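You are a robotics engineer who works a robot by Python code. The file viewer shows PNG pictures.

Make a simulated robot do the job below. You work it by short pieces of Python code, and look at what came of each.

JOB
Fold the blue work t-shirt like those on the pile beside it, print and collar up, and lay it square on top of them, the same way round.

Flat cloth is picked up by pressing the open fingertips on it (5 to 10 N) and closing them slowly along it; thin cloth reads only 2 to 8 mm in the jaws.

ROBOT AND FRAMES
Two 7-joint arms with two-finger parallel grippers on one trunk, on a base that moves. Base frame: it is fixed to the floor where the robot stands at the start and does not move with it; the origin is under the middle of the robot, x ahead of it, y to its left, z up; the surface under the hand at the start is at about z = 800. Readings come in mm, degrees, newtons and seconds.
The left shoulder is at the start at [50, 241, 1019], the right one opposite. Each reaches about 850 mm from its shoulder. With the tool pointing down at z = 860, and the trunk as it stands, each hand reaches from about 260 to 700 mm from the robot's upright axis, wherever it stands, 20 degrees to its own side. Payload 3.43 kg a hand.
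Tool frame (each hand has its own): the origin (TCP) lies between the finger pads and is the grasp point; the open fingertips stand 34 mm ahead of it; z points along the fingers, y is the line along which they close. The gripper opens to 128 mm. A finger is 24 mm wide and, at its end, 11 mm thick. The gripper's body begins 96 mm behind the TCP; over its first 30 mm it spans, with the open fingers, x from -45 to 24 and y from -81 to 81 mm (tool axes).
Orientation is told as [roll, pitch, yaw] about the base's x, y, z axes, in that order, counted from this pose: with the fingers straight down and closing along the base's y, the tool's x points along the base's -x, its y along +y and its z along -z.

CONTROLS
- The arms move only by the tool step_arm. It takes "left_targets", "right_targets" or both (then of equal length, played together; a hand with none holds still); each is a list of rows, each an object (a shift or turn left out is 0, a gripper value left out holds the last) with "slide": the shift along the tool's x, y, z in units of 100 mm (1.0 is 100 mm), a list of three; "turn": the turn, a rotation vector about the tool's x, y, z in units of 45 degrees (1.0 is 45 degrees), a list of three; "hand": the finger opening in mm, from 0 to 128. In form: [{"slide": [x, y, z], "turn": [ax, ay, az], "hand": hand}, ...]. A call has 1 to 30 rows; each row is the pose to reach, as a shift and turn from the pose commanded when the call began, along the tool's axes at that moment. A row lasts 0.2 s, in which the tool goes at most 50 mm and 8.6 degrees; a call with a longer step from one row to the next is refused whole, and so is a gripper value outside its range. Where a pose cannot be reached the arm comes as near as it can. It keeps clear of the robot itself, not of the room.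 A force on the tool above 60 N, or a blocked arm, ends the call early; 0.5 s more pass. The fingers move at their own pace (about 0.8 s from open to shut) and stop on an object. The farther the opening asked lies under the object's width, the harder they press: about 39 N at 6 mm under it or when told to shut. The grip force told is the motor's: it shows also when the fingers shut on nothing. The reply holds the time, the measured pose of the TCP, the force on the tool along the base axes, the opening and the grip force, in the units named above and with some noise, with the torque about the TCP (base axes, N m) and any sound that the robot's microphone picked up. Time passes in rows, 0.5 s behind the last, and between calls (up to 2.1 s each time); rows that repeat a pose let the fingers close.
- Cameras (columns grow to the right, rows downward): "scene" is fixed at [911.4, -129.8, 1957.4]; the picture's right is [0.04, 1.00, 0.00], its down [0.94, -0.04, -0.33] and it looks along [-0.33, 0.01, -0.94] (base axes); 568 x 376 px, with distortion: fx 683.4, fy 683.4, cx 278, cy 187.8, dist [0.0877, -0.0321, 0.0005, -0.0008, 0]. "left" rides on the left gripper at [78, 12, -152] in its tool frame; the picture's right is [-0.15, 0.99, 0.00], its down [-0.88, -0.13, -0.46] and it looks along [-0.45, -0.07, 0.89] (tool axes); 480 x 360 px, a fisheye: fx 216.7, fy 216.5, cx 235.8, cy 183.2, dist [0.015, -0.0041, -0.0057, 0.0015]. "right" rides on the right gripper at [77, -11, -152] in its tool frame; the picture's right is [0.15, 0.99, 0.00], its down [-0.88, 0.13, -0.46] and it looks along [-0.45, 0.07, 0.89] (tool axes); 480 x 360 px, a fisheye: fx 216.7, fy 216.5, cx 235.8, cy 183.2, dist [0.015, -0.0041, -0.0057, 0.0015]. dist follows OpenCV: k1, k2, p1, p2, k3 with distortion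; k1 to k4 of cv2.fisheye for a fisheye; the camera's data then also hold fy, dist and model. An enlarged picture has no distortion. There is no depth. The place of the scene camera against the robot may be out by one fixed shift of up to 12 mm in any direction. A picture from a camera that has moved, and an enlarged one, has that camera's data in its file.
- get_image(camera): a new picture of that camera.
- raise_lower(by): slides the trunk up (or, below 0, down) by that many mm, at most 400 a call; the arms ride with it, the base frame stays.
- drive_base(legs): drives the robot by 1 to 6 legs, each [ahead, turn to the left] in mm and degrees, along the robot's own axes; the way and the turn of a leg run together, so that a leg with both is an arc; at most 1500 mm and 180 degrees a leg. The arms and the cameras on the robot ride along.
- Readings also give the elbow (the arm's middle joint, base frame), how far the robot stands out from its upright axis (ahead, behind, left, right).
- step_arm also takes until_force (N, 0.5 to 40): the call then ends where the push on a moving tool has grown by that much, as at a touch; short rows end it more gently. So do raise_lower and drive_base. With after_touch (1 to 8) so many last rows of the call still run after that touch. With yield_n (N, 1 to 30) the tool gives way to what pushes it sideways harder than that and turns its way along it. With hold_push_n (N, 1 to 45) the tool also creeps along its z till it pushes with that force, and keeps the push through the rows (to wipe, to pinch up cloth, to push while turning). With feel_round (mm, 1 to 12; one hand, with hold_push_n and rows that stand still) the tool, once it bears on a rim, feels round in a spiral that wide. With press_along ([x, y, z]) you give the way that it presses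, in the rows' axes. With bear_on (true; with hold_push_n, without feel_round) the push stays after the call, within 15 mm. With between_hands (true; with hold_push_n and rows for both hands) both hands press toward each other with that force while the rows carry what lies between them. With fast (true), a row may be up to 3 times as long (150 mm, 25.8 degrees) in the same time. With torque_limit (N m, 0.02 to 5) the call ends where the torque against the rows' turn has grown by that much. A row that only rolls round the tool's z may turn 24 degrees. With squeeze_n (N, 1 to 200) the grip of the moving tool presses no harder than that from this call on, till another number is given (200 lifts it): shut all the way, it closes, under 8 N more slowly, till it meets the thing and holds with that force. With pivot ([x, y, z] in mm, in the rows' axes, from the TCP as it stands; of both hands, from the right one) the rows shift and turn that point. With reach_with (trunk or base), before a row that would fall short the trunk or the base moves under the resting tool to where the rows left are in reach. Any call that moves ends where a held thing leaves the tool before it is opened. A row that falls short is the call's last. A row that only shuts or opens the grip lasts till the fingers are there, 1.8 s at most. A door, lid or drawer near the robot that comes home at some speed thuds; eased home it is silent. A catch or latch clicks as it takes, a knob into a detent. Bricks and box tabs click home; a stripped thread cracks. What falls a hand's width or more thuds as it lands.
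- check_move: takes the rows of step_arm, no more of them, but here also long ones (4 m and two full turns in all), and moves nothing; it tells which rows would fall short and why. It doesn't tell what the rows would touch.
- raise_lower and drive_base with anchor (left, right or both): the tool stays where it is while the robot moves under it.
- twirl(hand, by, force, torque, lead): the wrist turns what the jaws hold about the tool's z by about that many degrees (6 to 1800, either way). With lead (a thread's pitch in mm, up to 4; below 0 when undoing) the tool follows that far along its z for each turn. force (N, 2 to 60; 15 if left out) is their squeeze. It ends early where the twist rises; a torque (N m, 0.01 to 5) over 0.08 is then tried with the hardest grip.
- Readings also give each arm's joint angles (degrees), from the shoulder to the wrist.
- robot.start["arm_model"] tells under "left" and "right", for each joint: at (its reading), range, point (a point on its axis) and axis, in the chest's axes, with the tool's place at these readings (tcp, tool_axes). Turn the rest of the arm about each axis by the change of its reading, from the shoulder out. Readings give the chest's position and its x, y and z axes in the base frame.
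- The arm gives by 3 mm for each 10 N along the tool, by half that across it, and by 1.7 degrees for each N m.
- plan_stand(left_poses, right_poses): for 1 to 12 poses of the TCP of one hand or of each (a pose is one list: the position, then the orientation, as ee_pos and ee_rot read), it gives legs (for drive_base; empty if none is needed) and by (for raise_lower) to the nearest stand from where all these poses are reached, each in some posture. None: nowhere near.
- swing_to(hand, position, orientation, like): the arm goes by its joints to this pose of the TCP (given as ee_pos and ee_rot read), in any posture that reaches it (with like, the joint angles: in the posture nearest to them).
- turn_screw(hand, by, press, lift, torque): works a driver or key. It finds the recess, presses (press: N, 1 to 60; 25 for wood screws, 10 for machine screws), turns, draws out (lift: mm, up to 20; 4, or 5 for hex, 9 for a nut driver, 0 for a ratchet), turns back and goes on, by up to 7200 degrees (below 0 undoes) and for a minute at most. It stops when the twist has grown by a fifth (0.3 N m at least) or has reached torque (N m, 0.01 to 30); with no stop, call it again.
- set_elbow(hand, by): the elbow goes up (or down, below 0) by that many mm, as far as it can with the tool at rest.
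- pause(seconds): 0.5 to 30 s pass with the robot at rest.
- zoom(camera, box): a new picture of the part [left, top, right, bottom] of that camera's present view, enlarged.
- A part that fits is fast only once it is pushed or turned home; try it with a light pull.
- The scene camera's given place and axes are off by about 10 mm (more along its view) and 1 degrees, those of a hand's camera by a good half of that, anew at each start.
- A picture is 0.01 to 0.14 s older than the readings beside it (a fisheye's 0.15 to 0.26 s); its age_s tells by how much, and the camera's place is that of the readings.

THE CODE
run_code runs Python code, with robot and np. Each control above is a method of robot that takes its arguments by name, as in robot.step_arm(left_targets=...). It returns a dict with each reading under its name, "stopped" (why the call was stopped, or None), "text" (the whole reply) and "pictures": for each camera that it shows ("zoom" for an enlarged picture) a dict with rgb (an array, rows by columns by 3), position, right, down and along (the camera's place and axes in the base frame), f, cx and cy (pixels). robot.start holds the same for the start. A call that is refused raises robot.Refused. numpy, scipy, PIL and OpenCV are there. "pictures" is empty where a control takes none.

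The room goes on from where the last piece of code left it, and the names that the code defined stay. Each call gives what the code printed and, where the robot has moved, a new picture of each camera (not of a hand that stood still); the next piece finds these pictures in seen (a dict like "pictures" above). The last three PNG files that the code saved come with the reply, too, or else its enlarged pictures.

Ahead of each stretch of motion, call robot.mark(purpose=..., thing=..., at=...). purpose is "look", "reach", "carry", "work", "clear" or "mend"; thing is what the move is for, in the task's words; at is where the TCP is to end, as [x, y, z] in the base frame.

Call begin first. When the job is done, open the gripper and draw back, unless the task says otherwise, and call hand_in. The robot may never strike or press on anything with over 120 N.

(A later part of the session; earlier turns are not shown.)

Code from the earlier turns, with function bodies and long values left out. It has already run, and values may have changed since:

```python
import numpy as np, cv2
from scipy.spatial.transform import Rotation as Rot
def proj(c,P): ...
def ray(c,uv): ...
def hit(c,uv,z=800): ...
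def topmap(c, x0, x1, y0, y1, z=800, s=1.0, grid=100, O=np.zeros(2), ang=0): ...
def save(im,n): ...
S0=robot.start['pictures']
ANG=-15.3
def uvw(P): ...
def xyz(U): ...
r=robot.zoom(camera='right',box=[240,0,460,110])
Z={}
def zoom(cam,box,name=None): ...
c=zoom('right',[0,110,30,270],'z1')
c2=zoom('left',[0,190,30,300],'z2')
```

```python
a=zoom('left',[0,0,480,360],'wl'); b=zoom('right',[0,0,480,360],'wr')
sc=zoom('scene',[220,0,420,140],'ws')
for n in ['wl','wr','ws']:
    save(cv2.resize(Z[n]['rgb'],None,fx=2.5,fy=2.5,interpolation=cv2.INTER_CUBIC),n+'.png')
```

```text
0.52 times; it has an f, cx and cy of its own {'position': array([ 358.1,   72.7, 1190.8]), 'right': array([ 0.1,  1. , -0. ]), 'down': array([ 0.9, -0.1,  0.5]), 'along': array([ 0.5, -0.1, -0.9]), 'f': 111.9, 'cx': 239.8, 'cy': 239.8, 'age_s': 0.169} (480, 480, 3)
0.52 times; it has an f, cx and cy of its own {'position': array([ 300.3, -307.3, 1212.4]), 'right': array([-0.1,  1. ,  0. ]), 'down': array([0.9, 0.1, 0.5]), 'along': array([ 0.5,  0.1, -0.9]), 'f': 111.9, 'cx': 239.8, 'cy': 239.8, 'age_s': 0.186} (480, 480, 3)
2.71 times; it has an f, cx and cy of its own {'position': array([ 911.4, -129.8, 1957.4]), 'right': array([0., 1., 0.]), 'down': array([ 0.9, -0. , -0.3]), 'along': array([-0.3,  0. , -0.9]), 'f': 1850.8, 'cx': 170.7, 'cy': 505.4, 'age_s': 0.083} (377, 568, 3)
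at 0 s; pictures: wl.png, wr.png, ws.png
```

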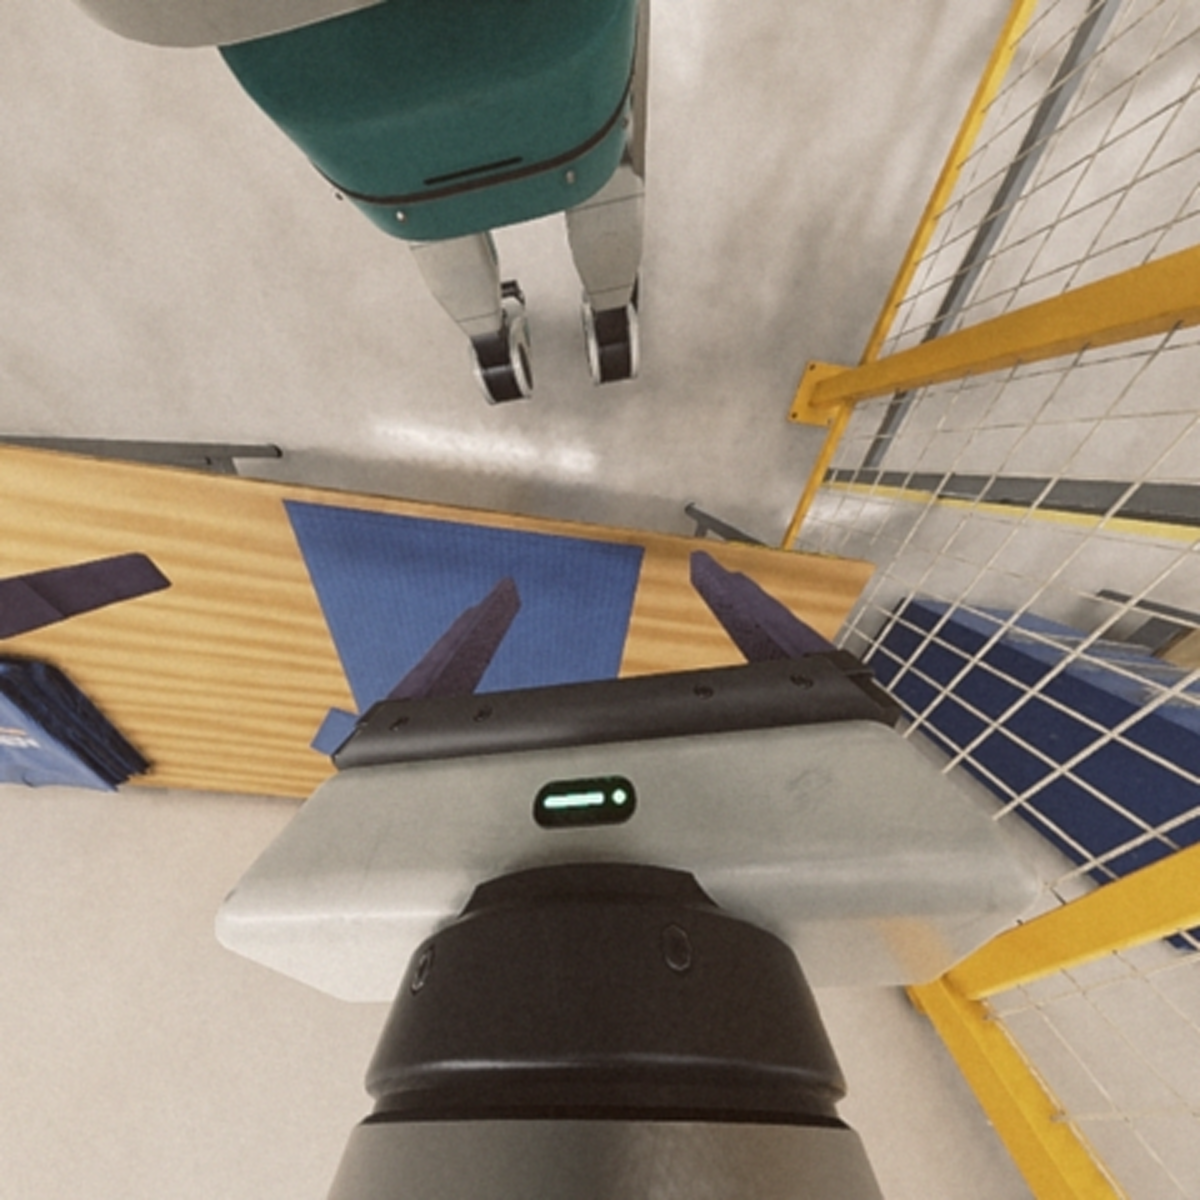

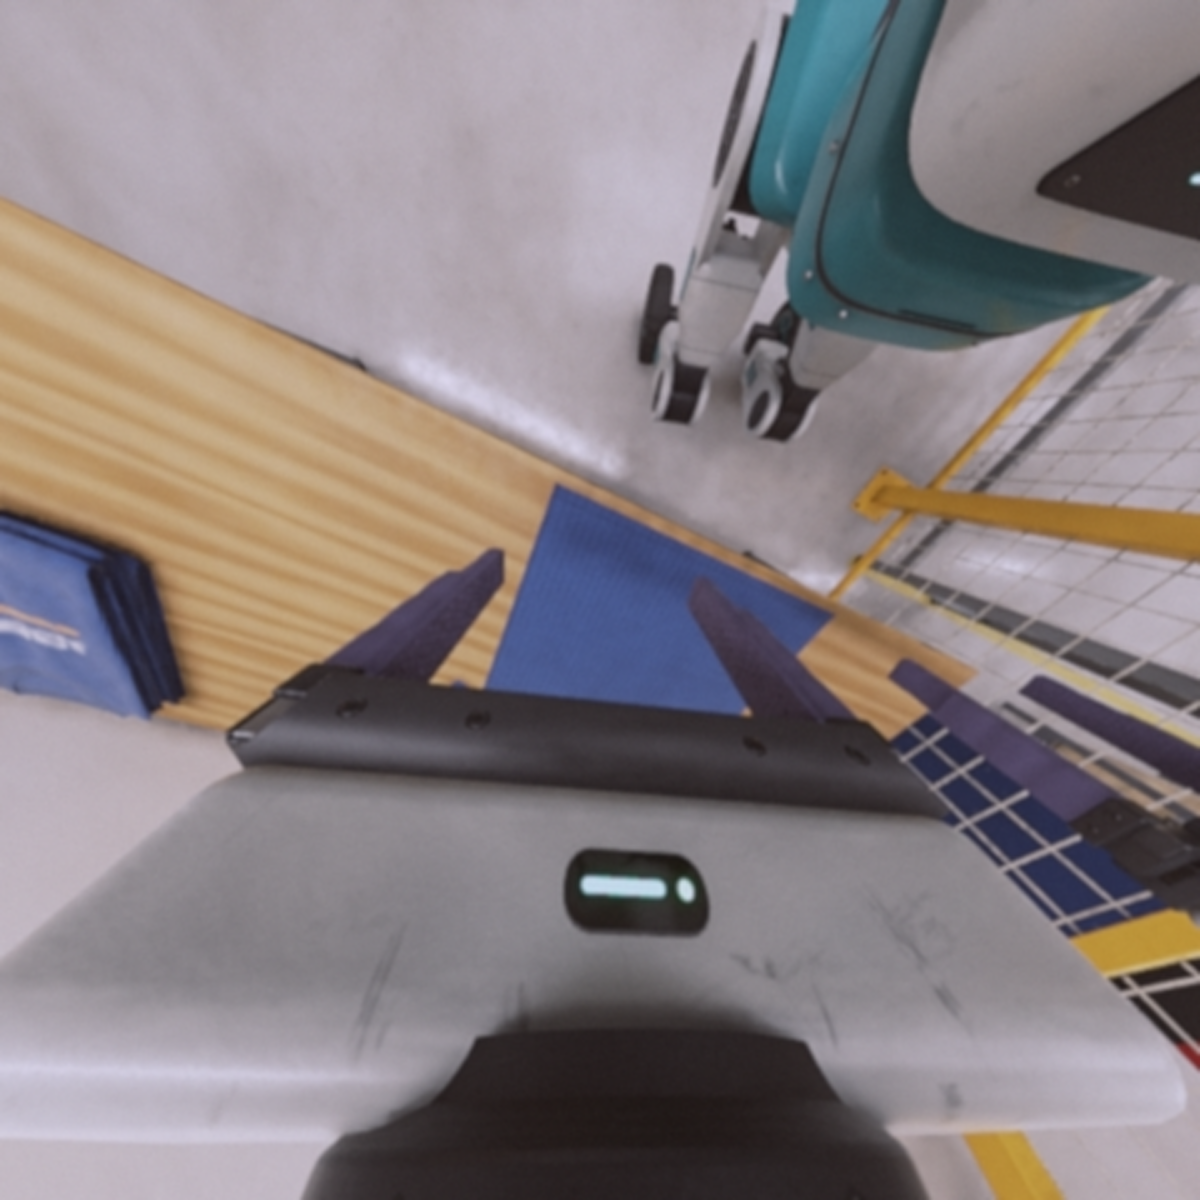

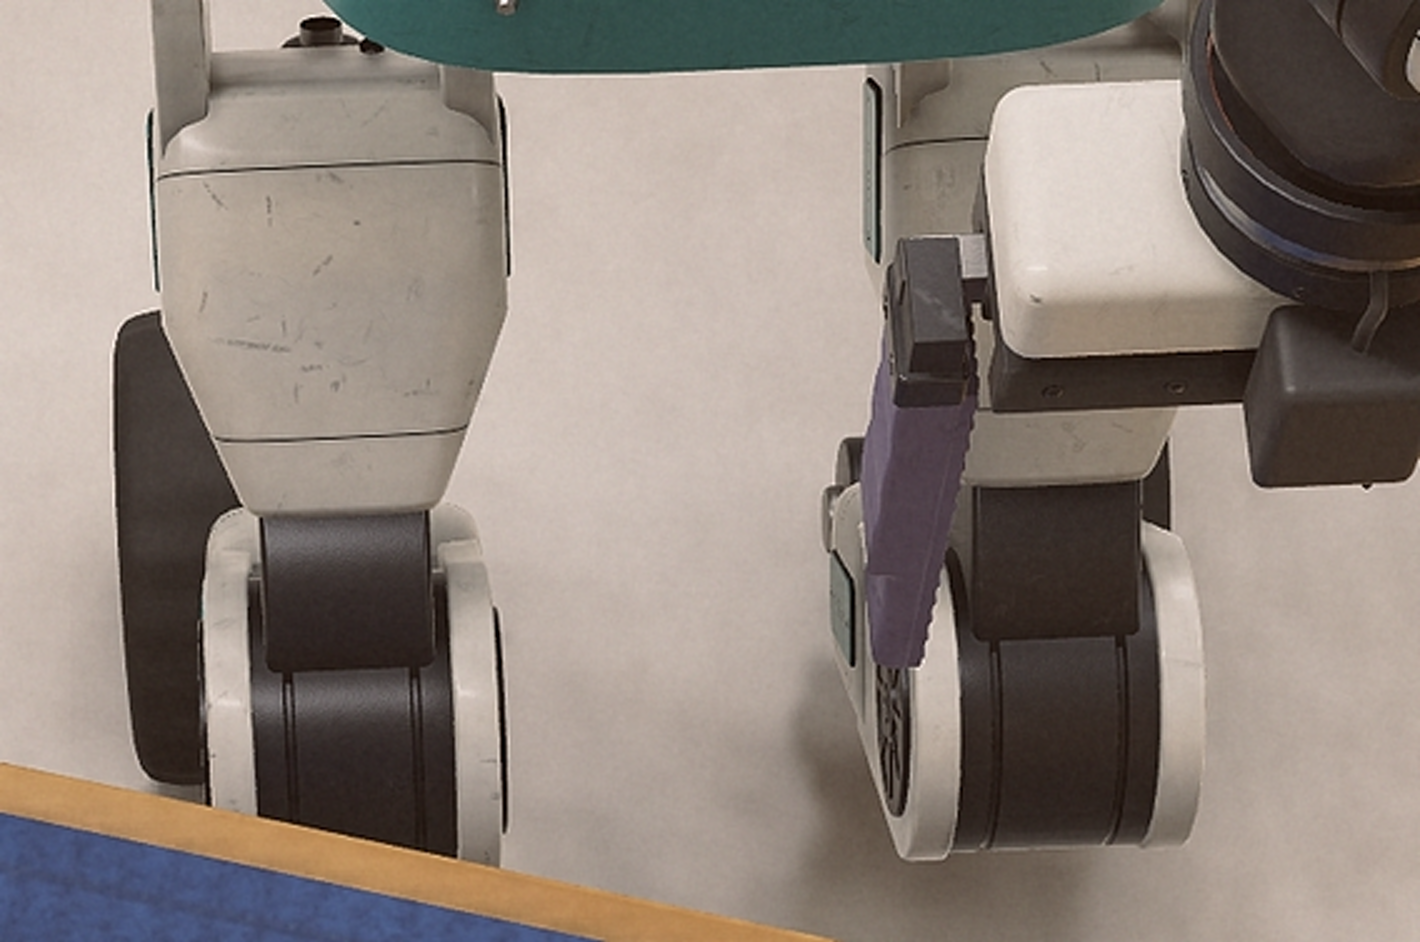

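```python
def tri(obs):
    A=np.zeros((3,3));b=np.zeros(3);L=[]
    for c,uv in obs:
        d=ray(c,uv)[0]; d/=np.linalg.norm(d); M=np.eye(3)-np.outer(d,d); A+=M; b+=M@c['position']; L.append((M,c['position']))
    p=np.linalg.solve(A,b); return p,[round(float(np.linalg.norm(M@(p-o))),1) for M,o in L]
q=lambda *a: (np.array(a)+.5)/2.5-.5
print('screw',tri([(Z['wl'],q(401,216)),(Z['wr'],q(844,314)),(Z['ws'],q(507,3))]))
print('screw2',tri([(Z['wl'],q(339,197)),(Z['wr'],q(809,274))]))
print('slot',tri([(Z['wl'],q(426,182)),(Z['wr'],q(900,312))]),tri([(Z['wl'],q(521,160)),(Z['wr'],q(976,328))]))
print('knee',tri([(Z['wl'],q(618,378)),(Z['wr'],q(775,438)),(Z['ws'],q(1050,848))]))
# silhouettes in the x-z plane
for n,p in [('wl',(490,228)),('wr',(920,349)),('ws',(700,72)),('wl',(200,46)),('wr',(1100,266))]:
    print(n,p,[hit(Z[n],q(*p),z)[0].round() for z in (700,750,800,850,900,1000)])
print('post',uvw(hit(Z['wl'],q(915,995),0)),uvw(hit(Z['wl'],q(1180,948),0)))
```

```text
screw (array([135.1, -76.6, 820. ]), [10.4, 1.7, 8.8])
screw2 (array([ 116. , -125.7,  812.7]), [7.3, 7.3])
slot (array([138.2, -37.4, 840. ]), [5.4, 5.4]) (array([139.7,  41.5, 842.7]), [6.2, 6.2])
knee (array([197.2, 133. , 378. ]), [6.3, 5.8, 3.0])
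wl (490, 228) [array([103., -22., 700.]), array([129., -12., 750.]), array([155.,  -2., 800.]), array([181.,   7., 850.]), array([207.,  17., 900.]), array([ 259.,   36., 1000.])]
wr (920, 349) [array([100., 120., 700.]), array([120.,  78., 750.]), array([139.,  36., 800.]), array([159.,  -5., 850.]), array([178., -47., 900.]), array([ 217., -130., 1000.])]
ws (700, 72) [array([ 69., -12., 700.]), array([103., -16., 750.]), array([136., -21., 800.]), array([170., -26., 850.]), array([203., -30., 900.]), array([ 270.,  -40., 1000.])]
wl (200, 46) [array([ -54., -264.,  700.]), array([ -12., -230.,  750.]), array([  30., -195.,  800.]), array([  72., -161.,  850.]), array([ 114., -127.,  900.]), array([ 198.,  -58., 1000.])]
wr (1100, 266) [array([ -8., 293., 700.]), array([ 22., 235., 750.]), array([ 52., 176., 800.]), array([ 82., 118., 850.]), array([112.,  59., 900.]), array([ 172.,  -58., 1000.])]
post [[7834.8 6492.7    0. ]] [[5064.2 8304.3    0. ]]
at 0 s; pictures: none, as the robot has not moved
```

```python
q3=lambda *a:(np.array(a)+.5)/3-.5
for n,obs in [('hemR',[(S0['scene'],q3(428,318)),(S0['right'],q3(611,293)),(S0['left'],q3(165,379))]),
          ('hemL',[(S0['scene'],q3(1228,490)),(S0['right'],q3(1163,578)),(S0['left'],q3(809,429))]),
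          ('slv',[(S0['scene'],q3(129,932)),(S0['right'],q3(408,718)),(S0['left'],q3(221,744))])]:
    p,e=tri(obs); print(n,uvw(p),e); p,e=tri(obs[1:]); print('   hands',uvw(p),e)
R0=np.diag([-1.,1,-1])
def Rof(rot): return Rot.from_euler('xyz',rot,degrees=True).as_matrix()@R0
def rotof(R): return Rot.from_matrix(R@R0.T).as_euler('xyz',degrees=True)
st=robot.start
for h in ['left','right']:
    R=Rof(st[h+'_ee_rot']); p=np.array(st[h+'_ee_pos'])
    for s in (-1,1):
        tip=p+R@np.array([0,s*(64+5.5),34]); print(h,s,tip,(proj(S0['scene'],tip)+.5)*3-.5,(proj(S0[h],tip)+.5)*3-.5)
AM=st['arm_model']
def fk(h,qd):
    m=AM[h]; R=np.eye(3); t=np.zeros(3); pts=[];axs=[]
    for i in range(7):
        a=np.array(m['axis'][i]); a=a/np.linalg.norm(a); p=np.array(m['point'][i])
        pts.append(R@p+t); axs.append(R@a)
        Ri=Rot.from_rotvec(a*np.radians(qd[i]-m['at'][i])).as_matrix()
        t=R@(p-Ri@p)+t; R=R@Ri
    return R@np.array(m['tcp'])+t, R@np.array(m['tool_axes']).T, np.array(pts),np.array(axs)
p,R,pts,axs=fk('left',AM['left']['at']); print(np.linalg.norm(pts[3]-pts[1]),np.linalg.norm(pts[5]-pts[3]),np.linalg.norm(p-pts[5]))
qq=list(AM['left']['at']); 
for e in (2,10,20,30,45): 
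    qq[3]=e; print(e,np.linalg.norm(fk('left',qq)[2][5]-pts[1]))
help(robot.check_move) if False else None
```

```text
hemR [[ 422.7 -256.7  801.6]] [8.0, 2.5, 8.7]
   hands [[ 427.8 -260.   789.5]] [2.6, 2.6]
hemL [[425.8 237.5 812.6]] [6.8, 5.1, 3.5]
   hands [[429.6 238.2 806.1]] [1.6, 1.6]
slv [[ 818.7 -307.7  807. ]] [3.0, 5.8, 5.7]
   hands [[ 832.2 -314.   796.7]] [3.5, 3.5]
left -1 [ 435.9   -8.7 1004.7] [1035.3  303. ] [499.9 532.3]
left 1 [ 436.1  130.3 1004.5] [1305.7  293.7] [927.2 474.9]
right -1 [ 378.3 -364.7 1026. ] [334.9 204.6] [491.3 474.1]
right 1 [ 378.  -225.7 1026.4] [608.7 196.1] [918.4 532.3]
310.65332768216086 300.7186891431924 236.00055084681478
2 610.6681796313077
10 611.226545494492
20 607.7390950861175
30 599.6276364951469
45 578.9351095778236
at 0 s; pictures: none, as the robot has not moved
```

```python
LAST={}
def rep(r,full=False):
    LAST.update({k:v for k,v in r.items() if k not in('pictures',)})
    if full: print(r['text']); return r
    print('t',r.get('time'),'stopped:',r['stopped'])
    for h in ('left','right'):
        if h+'_ee_pos' in r:
            print(' ',h,'uvw',uvw(np.array(r[h+'_ee_pos']))[0],'rot',r[h+'_ee_rot'],'F',r.get(h+'_wrist_force'),'w',r.get(h+'_grip_width'),r.get(h+'_finger_force'),'q',r.get(h+'_joint angles'),'elb',uvw(np.array(r[h+'_elbow']))[0].round() if h+'_elbow' in r else None)
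    if 'robot x, y, heading' in r:
        b=r['robot x, y, heading']; print('  base',uvw(np.array([b[0],b[1],0]))[0,:2],round(b[2]-ANG,1),'chest z',r['chest position'][2])
    extra=[l for l in r['text'].split('\n') if not any(l.startswith(k) for k in ('left_','right_','time','robot x','stands out','chest','trunk travel'))]
    if extra: print('  >>',extra)
    return r
rep(robot.start)
robot.mark(purpose='reach',thing="blue work t-shirt, its right side",at=[float(a) for a in xyz([620,-190,1039])])
r=rep(robot.drive_base(legs=[[214,-45.3]]),True)
```

```text
t 0.0 stopped: None
  left uvw [ 404.5  173.8 1038.6] rot [-0.1, 0.0, -0.1] F [0.0, 0.0, 0.0] w 128.1 0.0 q [132.7, 16.4, -103.7, 78.8, -50.0, 97.8, -119.9] elb [ 184.  372. 1221.]
  right uvw [ 442.6 -185.1 1060.2] rot [0.2, -0.1, 0.1] F [0.0, 0.0, 0.0] w 128.1 0.0 q [-16.4, 134.7, 42.5, 97.3, -44.5, 99.3, -145.3] elb [ 244. -402. 1233.]
  base [-3.5  3.7] 15.3 chest z 1018.6
time: 2.8
left_ee_pos: [538.5, -359.3, 1038.3]
left_ee_rot: [-0.1, 0.0, -46.7]
left_wrist_force: [0.4, 0.0, 0.5]
left_ft_torque: [-0.13, -0.04, 0.17]
left_grip_width: 128.1
left_finger_force: 0.1
left_joint angles: [132.7, 16.3, -103.7, 78.8, -50.0, 97.8, -119.8]
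left_elbow: [609.0, -72.0, 1220.0]
right_ee_pos: [240.3, -561.7, 1060.3]
right_ee_rot: [0.2, -0.1, -46.5]
right_wrist_force: [0.4, 0.1, 1.4]
right_ft_torque: [-0.11, 0.13, 0.05]
right_grip_width: 128.1
right_finger_force: 0.1
right_joint angles: [-16.5, 134.8, 42.5, 97.2, -44.5, 99.3, -145.4]
right_elbow: [-45.0, -488.0, 1233.0]
trunk travel left (down, up): [-190.0, 211.0]
robot x, y, heading: [195.6, -81.9, -46.6]
stands out: [480.0, 280.0, 380.0, 530.0]
chest position: [194.8, -83.9, 1018.6]
chest axes: [[0.6871, -0.7265, 0.0], [0.7265, 0.6871, 0.0], [0.0, 0.0, 1.0]]
at 3 s; pictures: scene, right, left
```

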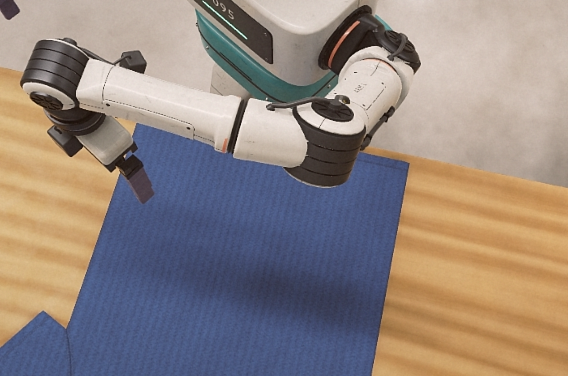

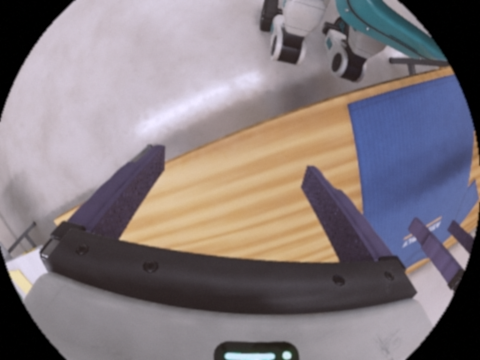

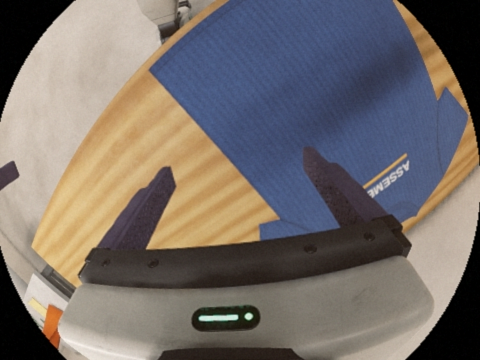

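```python
S1=dict(seen)
save(topmap(S1['left'],300,1300,-700,600,s=1.0,ang=ANG),'t1.png')
c=zoom('left',[330,80,470,240],'z1')
c2=zoom('right',[380,180,470,270],'z2')
```

```text
0.85 times; it has an f, cx and cy of its own {'position': array([ 493.5, -294.8, 1190.5]), 'right': array([ 0.8,  0.6, -0. ]), 'down': array([ 0.5, -0.7,  0.5]), 'along': array([ 0.3, -0.4, -0.9]), 'f': 183.5, 'cx': 86.3, 'cy': 393.4, 'age_s': 0.186} (480, 480, 3)
1.02 times; it has an f, cx and cy of its own {'position': array([ 178.1, -513.5, 1212.6]), 'right': array([0.6, 0.8, 0. ]), 'down': array([ 0.7, -0.5,  0.5]), 'along': array([ 0.4, -0.3, -0.9]), 'f': 221.3, 'cx': 5.4, 'cy': 5.4, 'age_s': 0.202} (480, 480, 3)
at 3 s; pictures: t1.png, z1.png, z2.png
```

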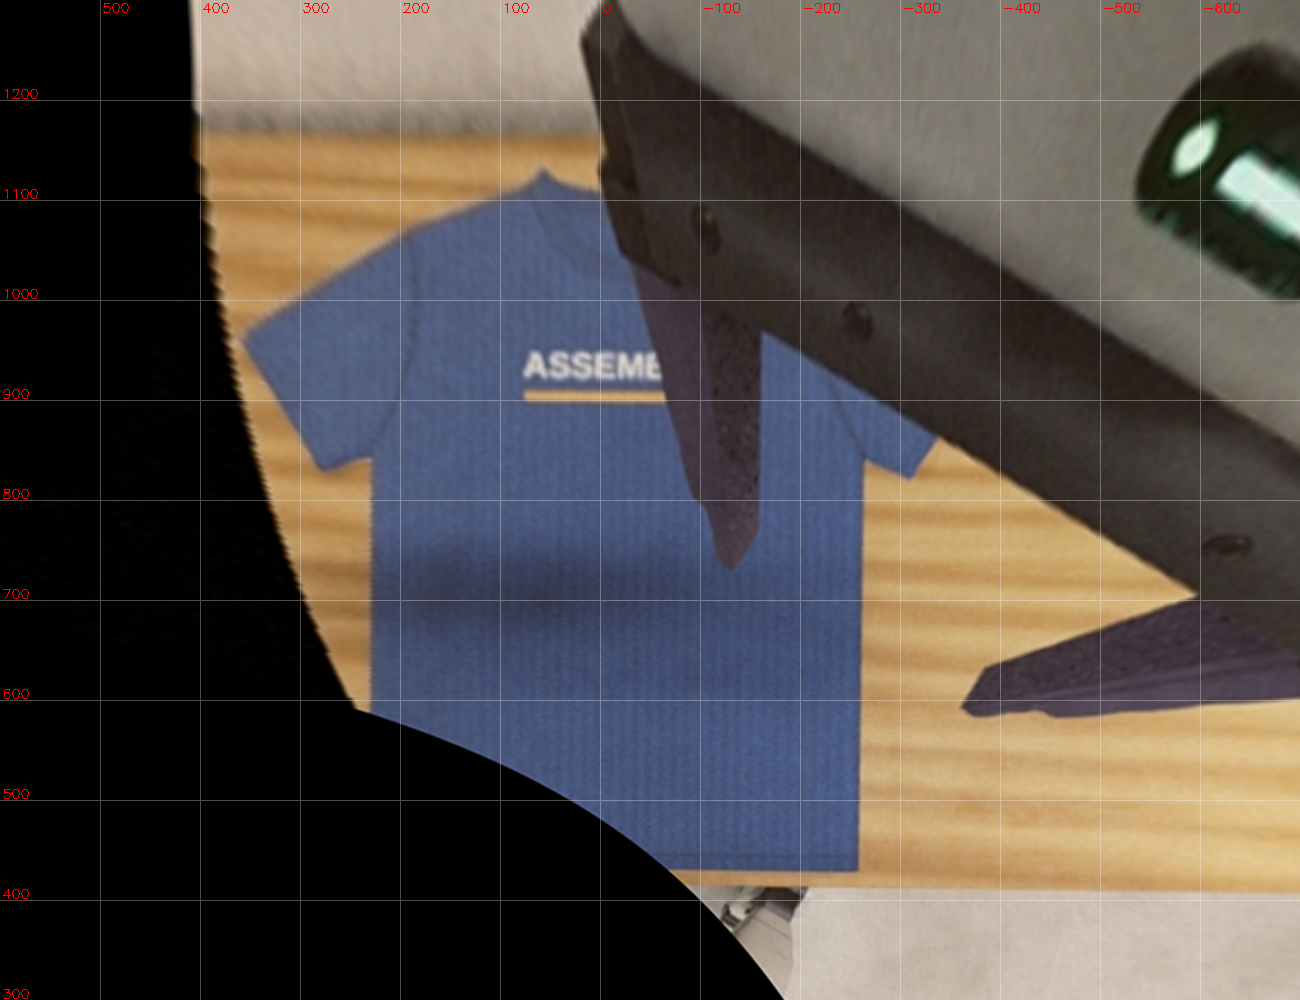

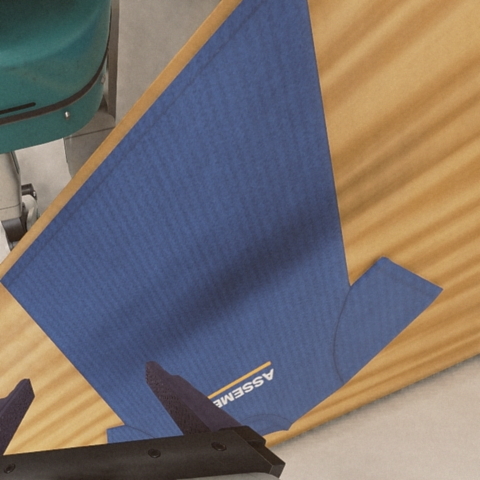

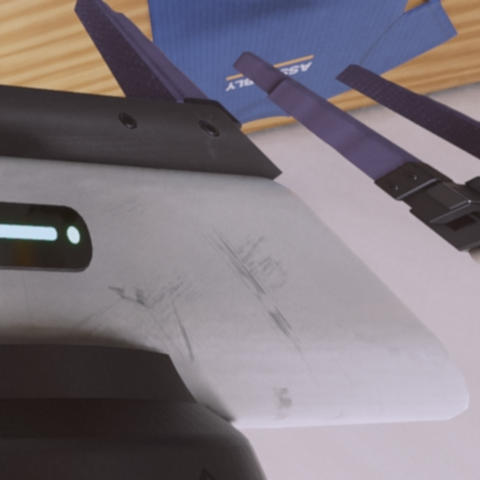

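```python
from scipy.interpolate import PchipInterpolator
def ori(yaw=0,tilt=0,roll=0,spin=0):
    # table frame: tilt>0 fingers point ahead, roll>0 fingers point left; spin about the tool's own axis
    return (Rot.from_euler('z',ANG+yaw,degrees=True)*Rot.from_euler('x',roll,degrees=True)*Rot.from_euler('y',-tilt,degrees=True)*Rot.from_euler('z',spin,degrees=True)).as_matrix()@R0
def tip(u,v,z,R):   # TCP pose for the fingertip centre at table-frame u,v,z
    return (xyz([u,v,z])-R[:,2]*34,R)
def cur(h): return (np.array(LAST[h+'_ee_pos'],float),Rof(LAST[h+'_ee_rot']))
def curtip(h):
    p,R=cur(h); return uvw(p+R[:,2]*34)[0]
def row(c,t,w=None):
    d={'slide':[float(a) for a in c[1].T@(t[0]-c[0])/100],'turn':[float(a) for a in Rot.from_matrix(c[1].T@t[1]).as_rotvec(degrees=True)/45]}
    if w is not None: d['hand']=float(w)
    return d
def spline(h,wps,n,ts=None,ease=True,start=None):
    # wps: list of (pose,width or None); the fingertip centre follows a smooth curve
    c=start or cur(h); P=[c]+[w[0] for w in wps]
    T=np.array([p+R[:,2]*34 for p,R in P])
    rv=np.array([Rot.from_matrix(c[1].T@R).as_rotvec() for p,R in P])
    if ts is None:
        d=np.maximum(np.linalg.norm(np.diff(T,axis=0),axis=1),np.degrees(np.linalg.norm(np.diff(rv,axis=0),axis=1))*5)+1e-3
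        ts=np.r_[0,np.cumsum(d)]/d.sum()
    s=np.arange(1,n+1)/n
    if ease: s=0.45*s+0.55*(3*s**2-2*s**3)
    Ti=PchipInterpolator(ts,T)(s); Ri=PchipInterpolator(ts,rv)(s)
    W=[w[1] for w in wps]
    if all(w is None for w in W): Wi=[None]*n
    else:
        W=[min(128,max(0,LAST[h+'_grip_width']))]+W
        for i in range(1,len(W)):
            if W[i] is None: W[i]=W[i-1]
        Wi=np.interp(s,ts,W)
    out=[]
    for t,r_,w in zip(Ti,Ri,Wi):
        R=c[1]@Rot.from_rotvec(r_).as_matrix(); out.append(((t-R[:,2]*34,R),w))
    return out
def rows(h,path): c=cur(h); return [row(c,p,w) for p,w in path]
def steps(h,path):
    P=[cur(h)]+[p for p,w in path]
    return round(max(np.linalg.norm(b[0]-a[0]) for a,b in zip(P,P[1:])),1), round(max(np.degrees(Rot.from_matrix(a[1].T@b[1]).magnitude()) for a,b in zip(P,P[1:])),1)
def go(L=None,R=None,check=False,**kw):
    a={}
    if L: a['left_targets']=rows('left',L); print('L step',steps('left',L))
    if R: a['right_targets']=rows('right',R); print('R step',steps('right',R))
    if check:
        r=robot.check_move(**a); print(r['text']); return r
    return rep(robot.step_arm(**a,**kw))
def mark(p,thing,pose): robot.mark(purpose=p,thing=thing,at=[round(float(a),1) for a in pose[0]])
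vA=-136
L=[(tip(830,-170,1040,ori(-30,35)),None),(tip(1040,vA,850,ori(0,35)),None),(tip(1040,vA,803,ori(0,35)),None),(tip(1040,vA+100,900,ori(0,35,20)),None),(tip(1040,vA+190,985,ori(0,35,40)),None),(tip(1040,vA+150,925,ori(0,35,40)),None),(tip(1040,vA-20,815,ori(0,35,40)),None)]
R_=[(tip(470,-250,950,ori(-10,0)),None),(tip(485,vA,850,ori(0,0)),None),(tip(485,vA,803,ori(0,0)),None),(tip(485,vA+100,900,ori(0,0,25)),None),(tip(485,vA+190,985,ori(0,0,45)),None),(tip(485,vA+150,925,ori(0,0,45)),None),(tip(485,vA-20,815,ori(0,0,45)),None)]
r=go(L,R_,check=True); print(r.keys())
save(topmap(c,350,1200,-450,450,s=1.4,ang=ANG,grid=50),'t1.png')
```

```text
L step (np.float64(282.3), np.float64(35.0))
R step (np.float64(257.1), np.float64(25.0))
left hand would fall short: row 7 (row 7: the arm is stretched; short by 128.0 mm and 0.0 degrees; no clear posture reaches the last pose from here; it does with the base 200.0 mm ahead and 0.0 to the left; with reach_with the robot looks for a place from which the rows are in reach)
right hand would fall short: row 1, 2, 3, 4, 5, 6, 7 (row 1: joint 2 at its end (1 is at the shoulder); short by 60.0 mm and 6.0 degrees; another posture of the arm reaches the last pose; with reach_with the robot looks for a place from which the rows are in reach)
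dict_keys(['stopped', 'text', 'left hand would fall short', 'right hand would fall short', 'pictures'])
at 3 s; pictures: scene, t1.png
```

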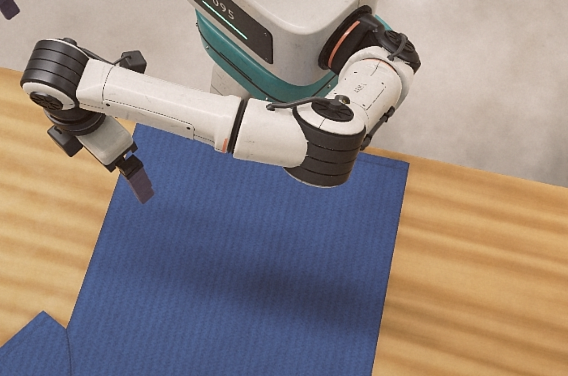

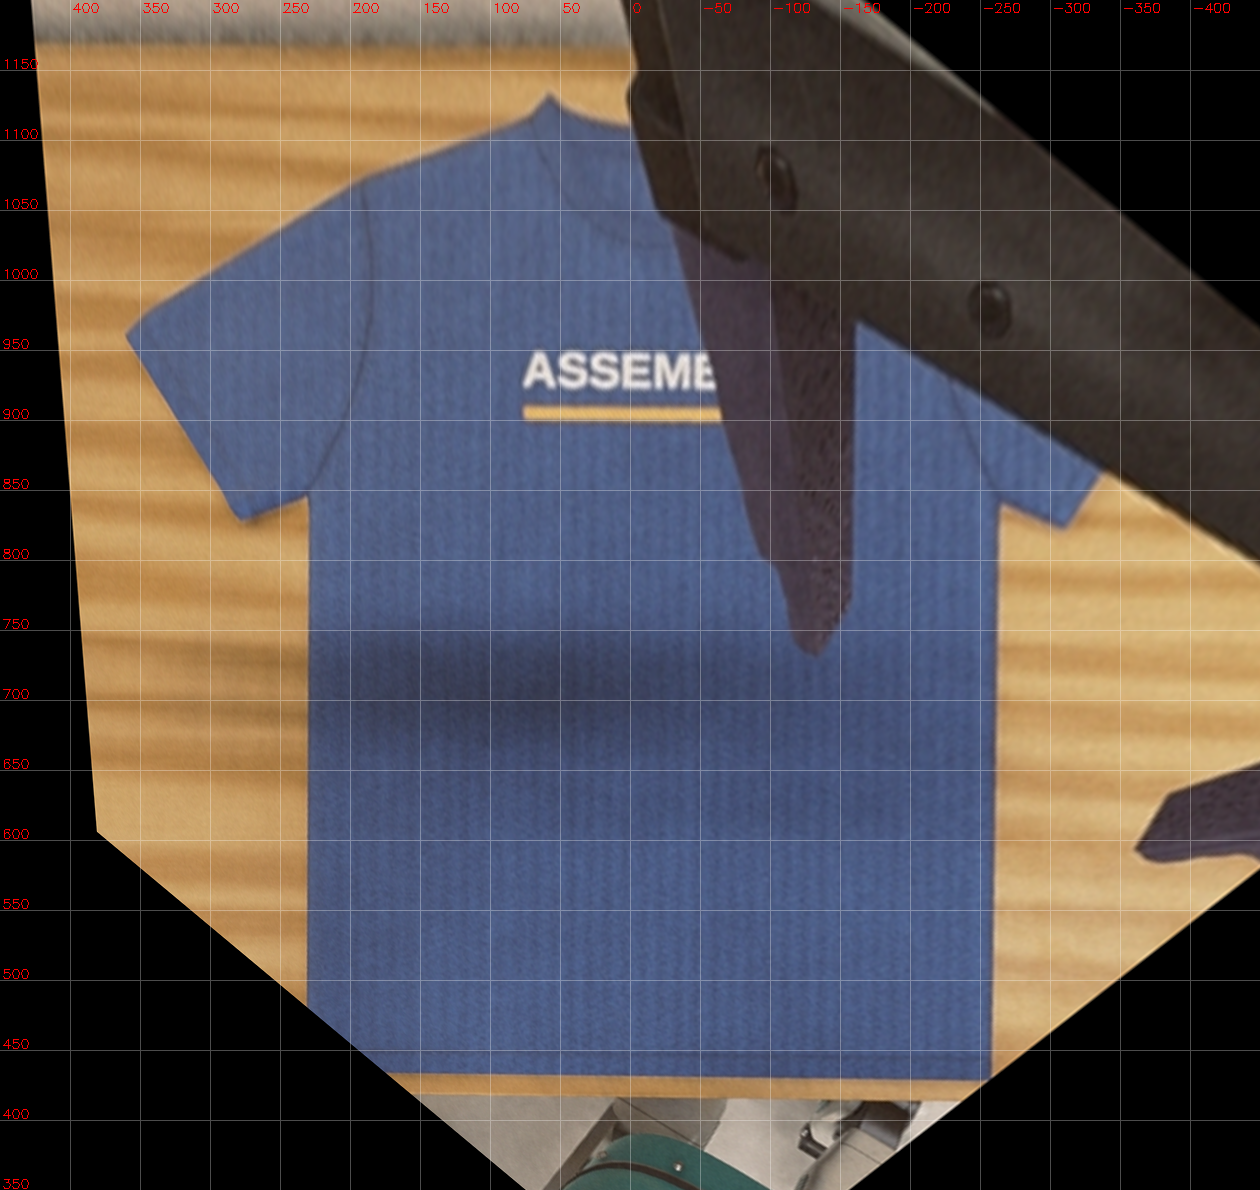

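```python
from scipy.optimize import least_squares
def chest(stand=None):
    if stand is None:
        return np.array(LAST['chest position'],float),np.array(LAST['chest axes'],float)
    u,v,hd,z=stand
    return xyz([u,v,z]),Rot.from_euler('z',ANG+hd,degrees=True).as_matrix()
print(chest(),Rot.from_euler('z',-46.6,degrees=True).as_matrix())
def chestR(stand=None):
    if stand is None:
        return np.array(LAST['chest position'],float),Rot.from_euler('z',LAST['robot x, y, heading'][2],degrees=True).as_matrix()
    return chest(stand)
def ik(h,pose,q0,stand=None,w=0.02,elb=None):
    C,RC=chestR(stand); p=RC.T@(pose[0]-C); R=RC.T@pose[1]; rg=np.array(AM[h]['range'])
    lo,hi=rg[:,0]+1,rg[:,1]-1; q0=np.clip(q0,lo+.01,hi-.01)
    def f(q):
        a,b,pts,_=fk(h,q); e=[a-p,200*Rot.from_matrix(b@R.T).as_rotvec(),w*(q-q0)]
        return np.concatenate(e)
    s=least_squares(f,q0,bounds=(lo,hi),max_nfev=60); a,b,pts,_=fk(h,s.x)
    return s.x,np.linalg.norm(s.fun[:6]),uvw(pts@RC.T+C)
def sols(h,pose,stand=None,n=25,seed=0):
    rg=np.array(AM[h]['range']); g=np.random.default_rng(seed); out=[]
    for i in range(n):
        q,e,pts=ik(h,pose,g.uniform(rg[:,0],rg[:,1]),stand,w=0.005)
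        if e<1: out.append((q,pts))
    return sorted(out,key=lambda a:a[1][3][2])
for nm,p in [('pinch',tip(485,-125,803,ori(0,0))),('apex',tip(485,60,965,ori(0,0,35)))]:
    print(nm)
    for q,pts in sols('right',p,n=40): print(q.round(),'elbow',pts[3].round(),'wrist',pts[5].round())
```

```text
(array([ 194.8,  -83.9, 1018.6]), array([[ 0.7, -0.7,  0. ],
       [ 0.7,  0.7,  0. ],
       [ 0. ,  0. ,  1. ]])) [[ 0.7  0.7  0. ]
 [-0.7  0.7 -0. ]
 [-0.   0.   1. ]]
pinch
[  76.   -3.  -70.  109.   83. -114.   77.] elbow [ 403. -388.  953.] wrist [ 485. -125. 1073.]
[  76.   -3.  -70.  109.   83. -114.   77.] elbow [ 403. -388.  953.] wrist [ 485. -125. 1073.]
[  80.   -2.  -72.  109.   86. -110.   77.] elbow [ 404. -395.  970.] wrist [ 485. -125. 1073.]
[  86.   -0.  -77.  109.   90. -104.   77.] elbow [ 403. -404.  999.] wrist [ 485. -125. 1073.]
[ 93.   1. -83. 109.  96. -96.  77.] elbow [ 399. -411. 1039.] wrist [ 485. -125. 1073.]
[  95.    1.  -84.  109.  -83.   94. -103.] elbow [ 398. -412. 1047.] wrist [ 485. -125. 1073.]
[  98.    2.  -86.  109.  -81.   91. -104.] elbow [ 395. -412. 1065.] wrist [ 485. -125. 1073.]
[104.   2. -91. 109. 103. -85.  75.] elbow [ 390. -409. 1096.] wrist [ 485. -125. 1073.]
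[107.   2. -93. 109. 105. -83.  75.] elbow [ 387. -407. 1107.] wrist [ 485. -125. 1073.]
[ 119.    0. -102.  109.  -65.   71. -110.] elbow [ 371. -388. 1164.] wrist [ 485. -125. 1073.]
apex
[  77.  -22.  -48.   98.   87. -102.   84.] elbow [ 432. -295.  968.] wrist [ 485.  -95. 1186.]
[  78.  -21.  -49.   98.   88. -101.   84.] elbow [ 432. -301.  974.] wrist [ 485.  -95. 1186.]
[ 87. -15. -56.  98.  97. -91.  83.] elbow [ 430. -334. 1012.] wrist [ 485.  -95. 1186.]
[ 89. -14. -57.  98. -81.  88. -97.] elbow [ 428. -340. 1022.] wrist [ 485.  -95. 1186.]
[ 102.   -7.  -68.   98.  -68.   74. -101.] elbow [ 411. -369. 1087.] wrist [ 485.  -95. 1186.]
[ 105.   -5.  -71.   98.  -64.   70. -103.] elbow [ 404. -373. 1107.] wrist [ 485.  -95. 1186.]
[111.  -4. -76.  98. 122. -65.  74.] elbow [ 393. -376. 1132.] wrist [ 485.  -95. 1186.]
[111.  -4. -76.  98. 122. -65.  74.] elbow [ 392. -376. 1135.] wrist [ 485.  -95. 1186.]
[111.  -4. -76.  98. 123. -64.  74.] elbow [ 391. -376. 1136.] wrist [ 485.  -95. 1186.]
[115.  -3. -79.  98. 127. -61.  71.] elbow [ 383. -376. 1152.] wrist [ 485.  -95. 1186.]
[ 143.   -3. -103.   98.  -11.   46. -139.] elbow [ 311. -328. 1260.] wrist [ 485.  -95. 1186.]
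[ 157.   -8. -115.   98. -163.  -47.   20.] elbow [ 269. -274. 1295.] wrist [ 485.  -95. 1186.]
[ 166.  -14. -123.   98. -145.  -52.    7.] elbow [ 243. -228. 1305.] wrist [ 485.  -95. 1186.]
at 3 s; pictures: none, as the robot has not moved
```

```python
qR,e,pts=ik('right',tip(485,-135,900,ori(0,0)),np.array([112,2,-95,108,-70,75,-106.]))
print(qR,e)
q0=np.array(LAST['right_joint angles']); C,RC=chestR()
for s in np.linspace(0,1,11):
    p,R,pts,_=fk('right',q0+(qR-q0)*s); print(round(s,1),uvw(RC@p+C)[0].round(),uvw(R[:,2]@RC.T)[0].round(2),uvw(pts[3]@RC.T+C)[0].round())
pL=tip(830,-185,1030,ori(-33,35))
mark('reach',"blue work t-shirt, right shoulder",pL)
r=go(L=spline('left',[(pL,90)],9))
```

```text
[ 119.4    4.6  -87.4  103.7  -60.4   87.8 -112.2] 0.0029277682532862156
0.0 [ 380. -479. 1060.] [ 0.  0. -1.] [  86. -482. 1233.]
0.1 [ 334. -529. 1059.] [ 0.2  0.1 -1. ] [  16. -496. 1189.]
0.2 [ 310. -555. 1034.] [ 0.3  0.2 -0.9] [ -25. -510. 1126.]
0.3 [ 320. -555. 1001.] [ 0.5  0.4 -0.8] [ -29. -528. 1056.]
0.4 [ 361. -528.  977.] [ 0.5  0.5 -0.7] [   3. -546.  997.]
0.5 [ 416. -474.  971.] [ 0.4  0.7 -0.6] [  64. -560.  962.]
0.6 [ 467. -398.  982.] [ 0.3  0.7 -0.6] [ 141. -566.  957.]
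0.7 [ 496. -308.  995.] [ 0.2  0.7 -0.7] [ 220. -556.  985.]
0.8 [ 503. -222.  994.] [ 0.   0.6 -0.8] [ 288. -527. 1039.]
0.9 [ 494. -159.  972.] [-0.   0.3 -0.9] [ 335. -476. 1106.]
1.0 [ 485. -135.  934.] [ 0.  0. -1.] [ 356. -406. 1172.]
L step (np.float64(28.6), np.float64(4.9))
t 5.0 stopped: None
  left uvw [ 813.2 -174.2 1057.8] rot [0.0, -34.8, -48.2] F [-1.4, -0.9, 0.2] w 90.1 0.0 q [132.9, 35.1, -109.4, 87.0, -81.8, 75.0, -131.5] elb [ 632.  186. 1194.]
  right uvw [ 380.  -478.7 1060.3] rot [0.2, -0.1, -46.6] F [-0.2, 0.2, 1.1] w 128.1 0.1 q [-16.5, 134.8, 42.5, 97.3, -44.6, 99.2, -145.3] elb [  85. -483. 1233.]
  base [210.5 -27.4] -31.3 chest z 1019.0
  >> ["left joints allow a turn about the tool's z of: [40.0, -310.0]"]
at 5 s; pictures: scene, left
```

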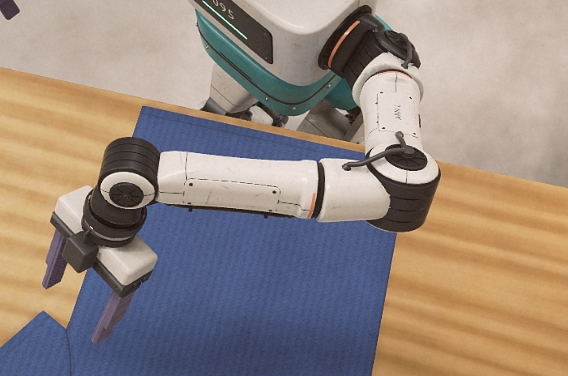

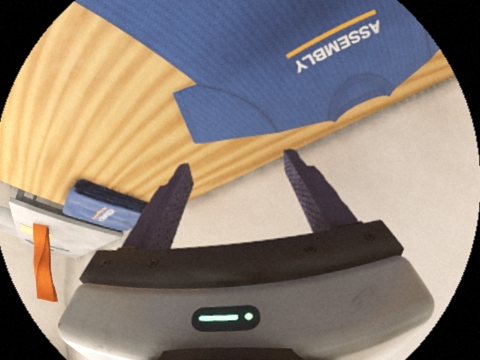

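```python
S2=dict(seen)
def zoom(cam,box,name=None,show=True):
    r=robot.zoom(camera=cam,box=[int(b) for b in box]); c=r['pictures']['zoom']; print(r['text'])
    if name:
        Z[name]=c
        if show: save(cv2.resize(c['rgb'],None,fx=2,fy=2,interpolation=cv2.INTER_CUBIC),name+'.png')
    return c
p1=zoom('left',[58,172,142,238],'pile1')
c=zoom('left',[170,0,440,150],'top1',False)
save(topmap(c,700,1200,-450,250,s=2,ang=ANG,grid=50),'t1.png')
save(topmap(p1,680,1200,-1150,-680,s=2,ang=ANG,grid=50,z=850),'t2.png')
```

```text
3.50 times; it has an f, cx and cy of its own
0.86 times; it has an f, cx and cy of its own
at 5 s; pictures: pile1.png, t1.png, t2.png
```

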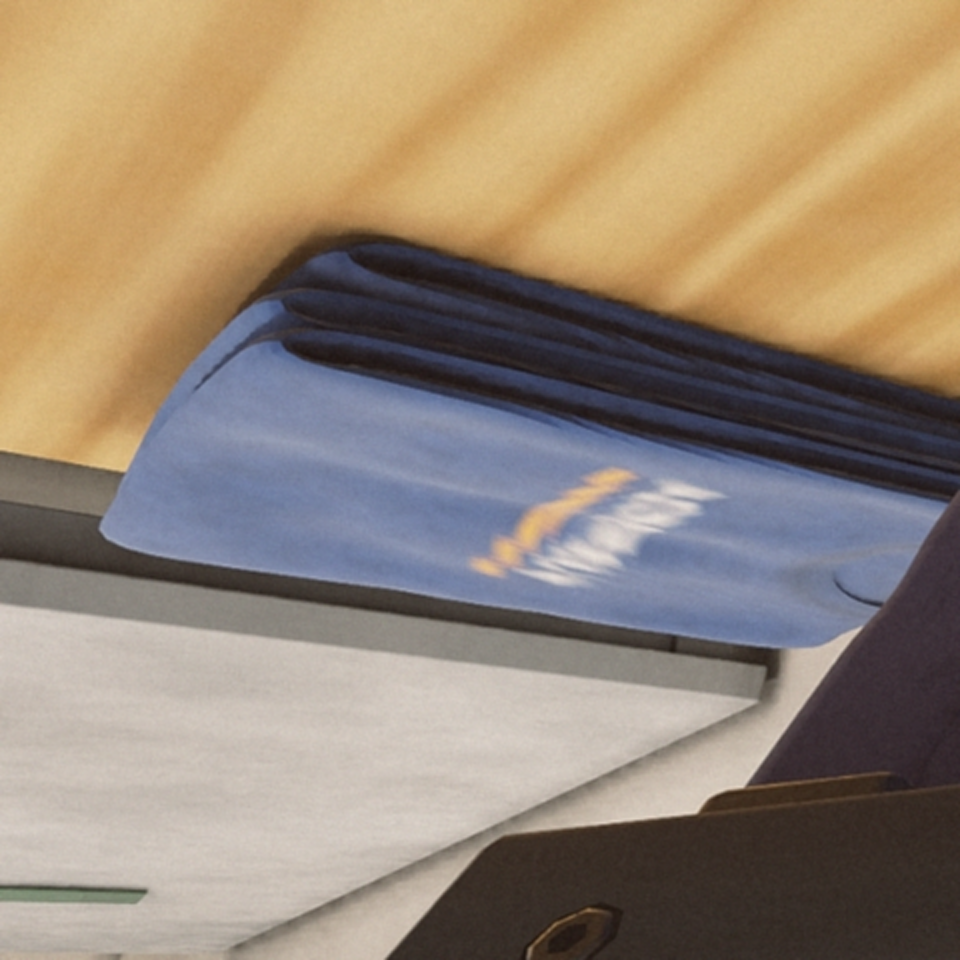

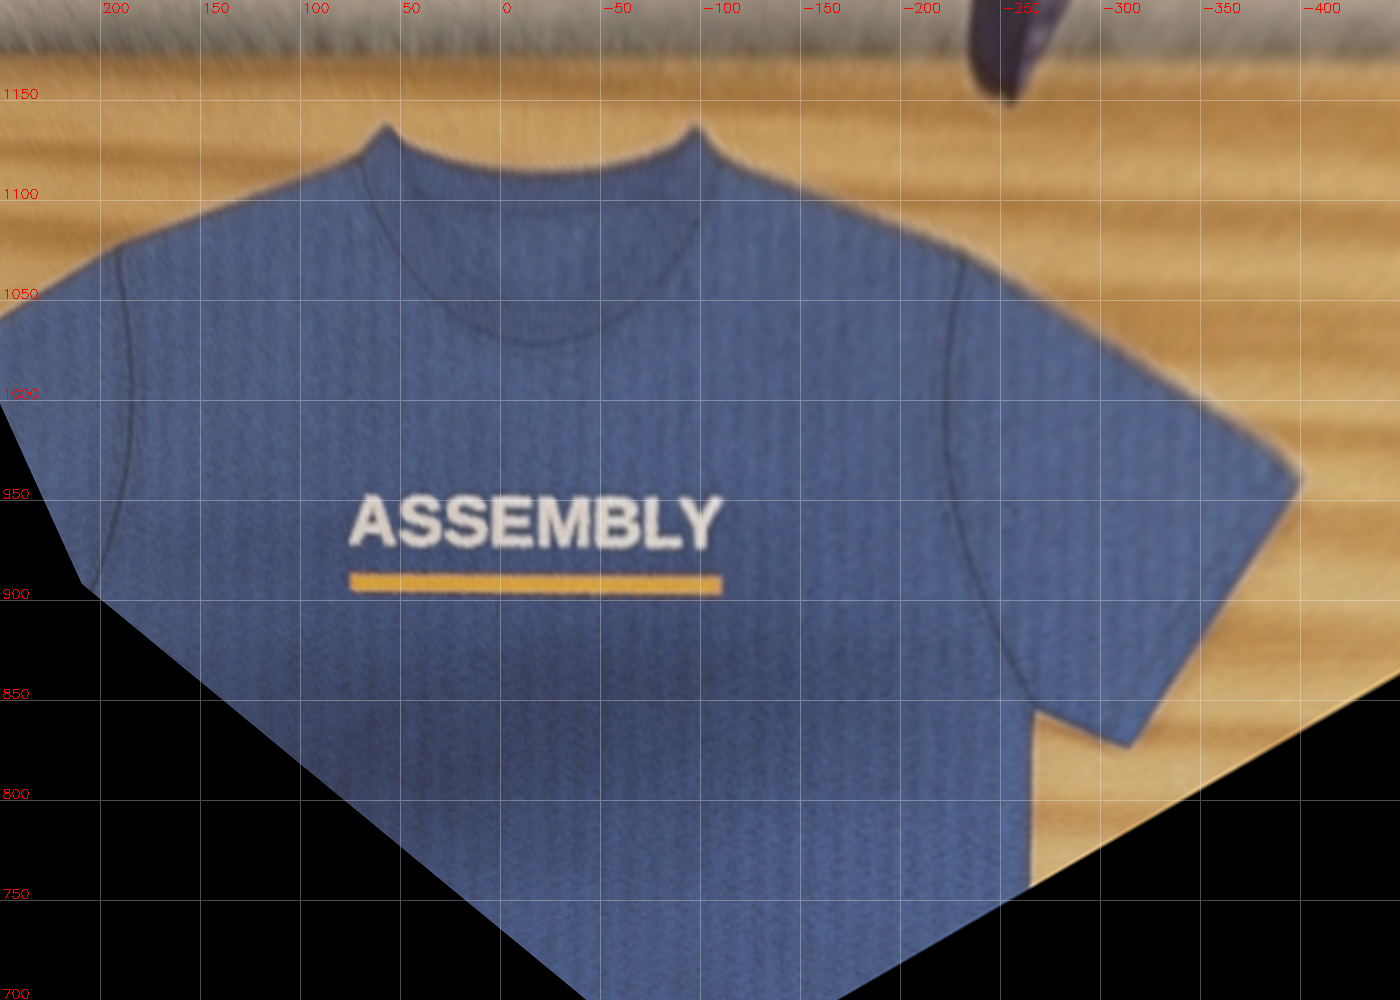

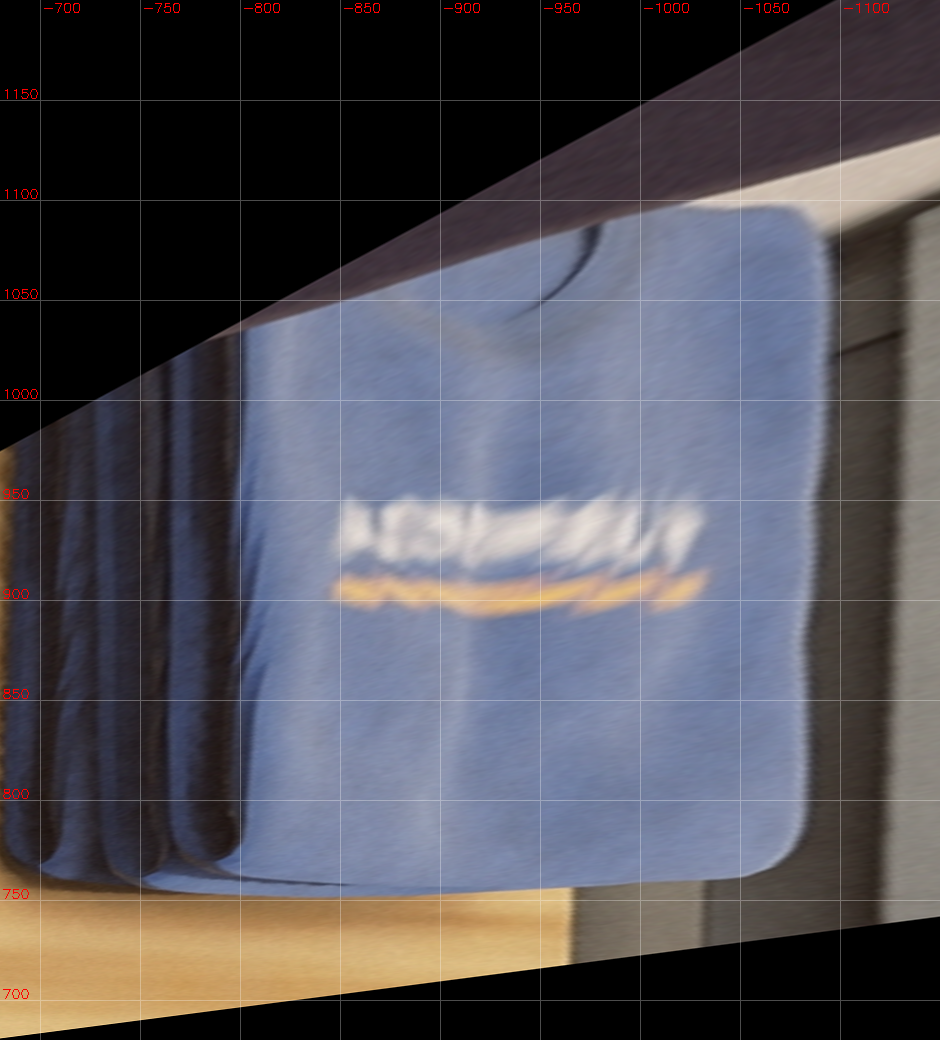

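```python
pR=tip(480,-158,915,ori(0,0))
qR,e,pts=ik('right',pR,np.array([112,2,-92,106,-70,80,-108.])); print(qR,e)
mark('reach',"blue work t-shirt, hem end of the right fold line",pR)
r=rep(robot.swing_to(hand='right',position=[float(a) for a in pR[0]],orientation=[float(a) for a in rotof(pR[1])],like=[float(a) for a in qR]))
pL=tip(1035,-162,835,ori(0,38)); pR2=tip(480,-155,835,ori(0,0))
L=spline('left',[(tip(985,-168,925,ori(-8,38)),66),(pL,60)],11); R_=spline('right',[(pR2,60)],11)
go(L,R_,check=True)
```

```text
[ 118.4    8.7  -84.8  105.   -60.4   91.4 -113.4] 0.0021588660749555697
Traceback (most recent call last):
  File "code15", line 5, in <module>
    r=rep(robot.swing_to(hand='right',position=[float(a) for a in pR[0]],orientation=[float(a) for a in rotof(pR[1])],like=[float(a) for a in qR]))
          ~~~~~~~~~~~~~~^^^^^^^^^^^^^^^^^^^^^^^^^^^^^^^^^^^^^^^^^^^^^^^^^^^^^^^^^^^^^^^^^^^^^^^^^^^^^^^^^^^^^^^^^^^^^^^^^^^^^^^^^^^^^^^^^^^^^^^^^^
Refused: it found no way there; nothing moved
at 5 s; pictures: scene
```

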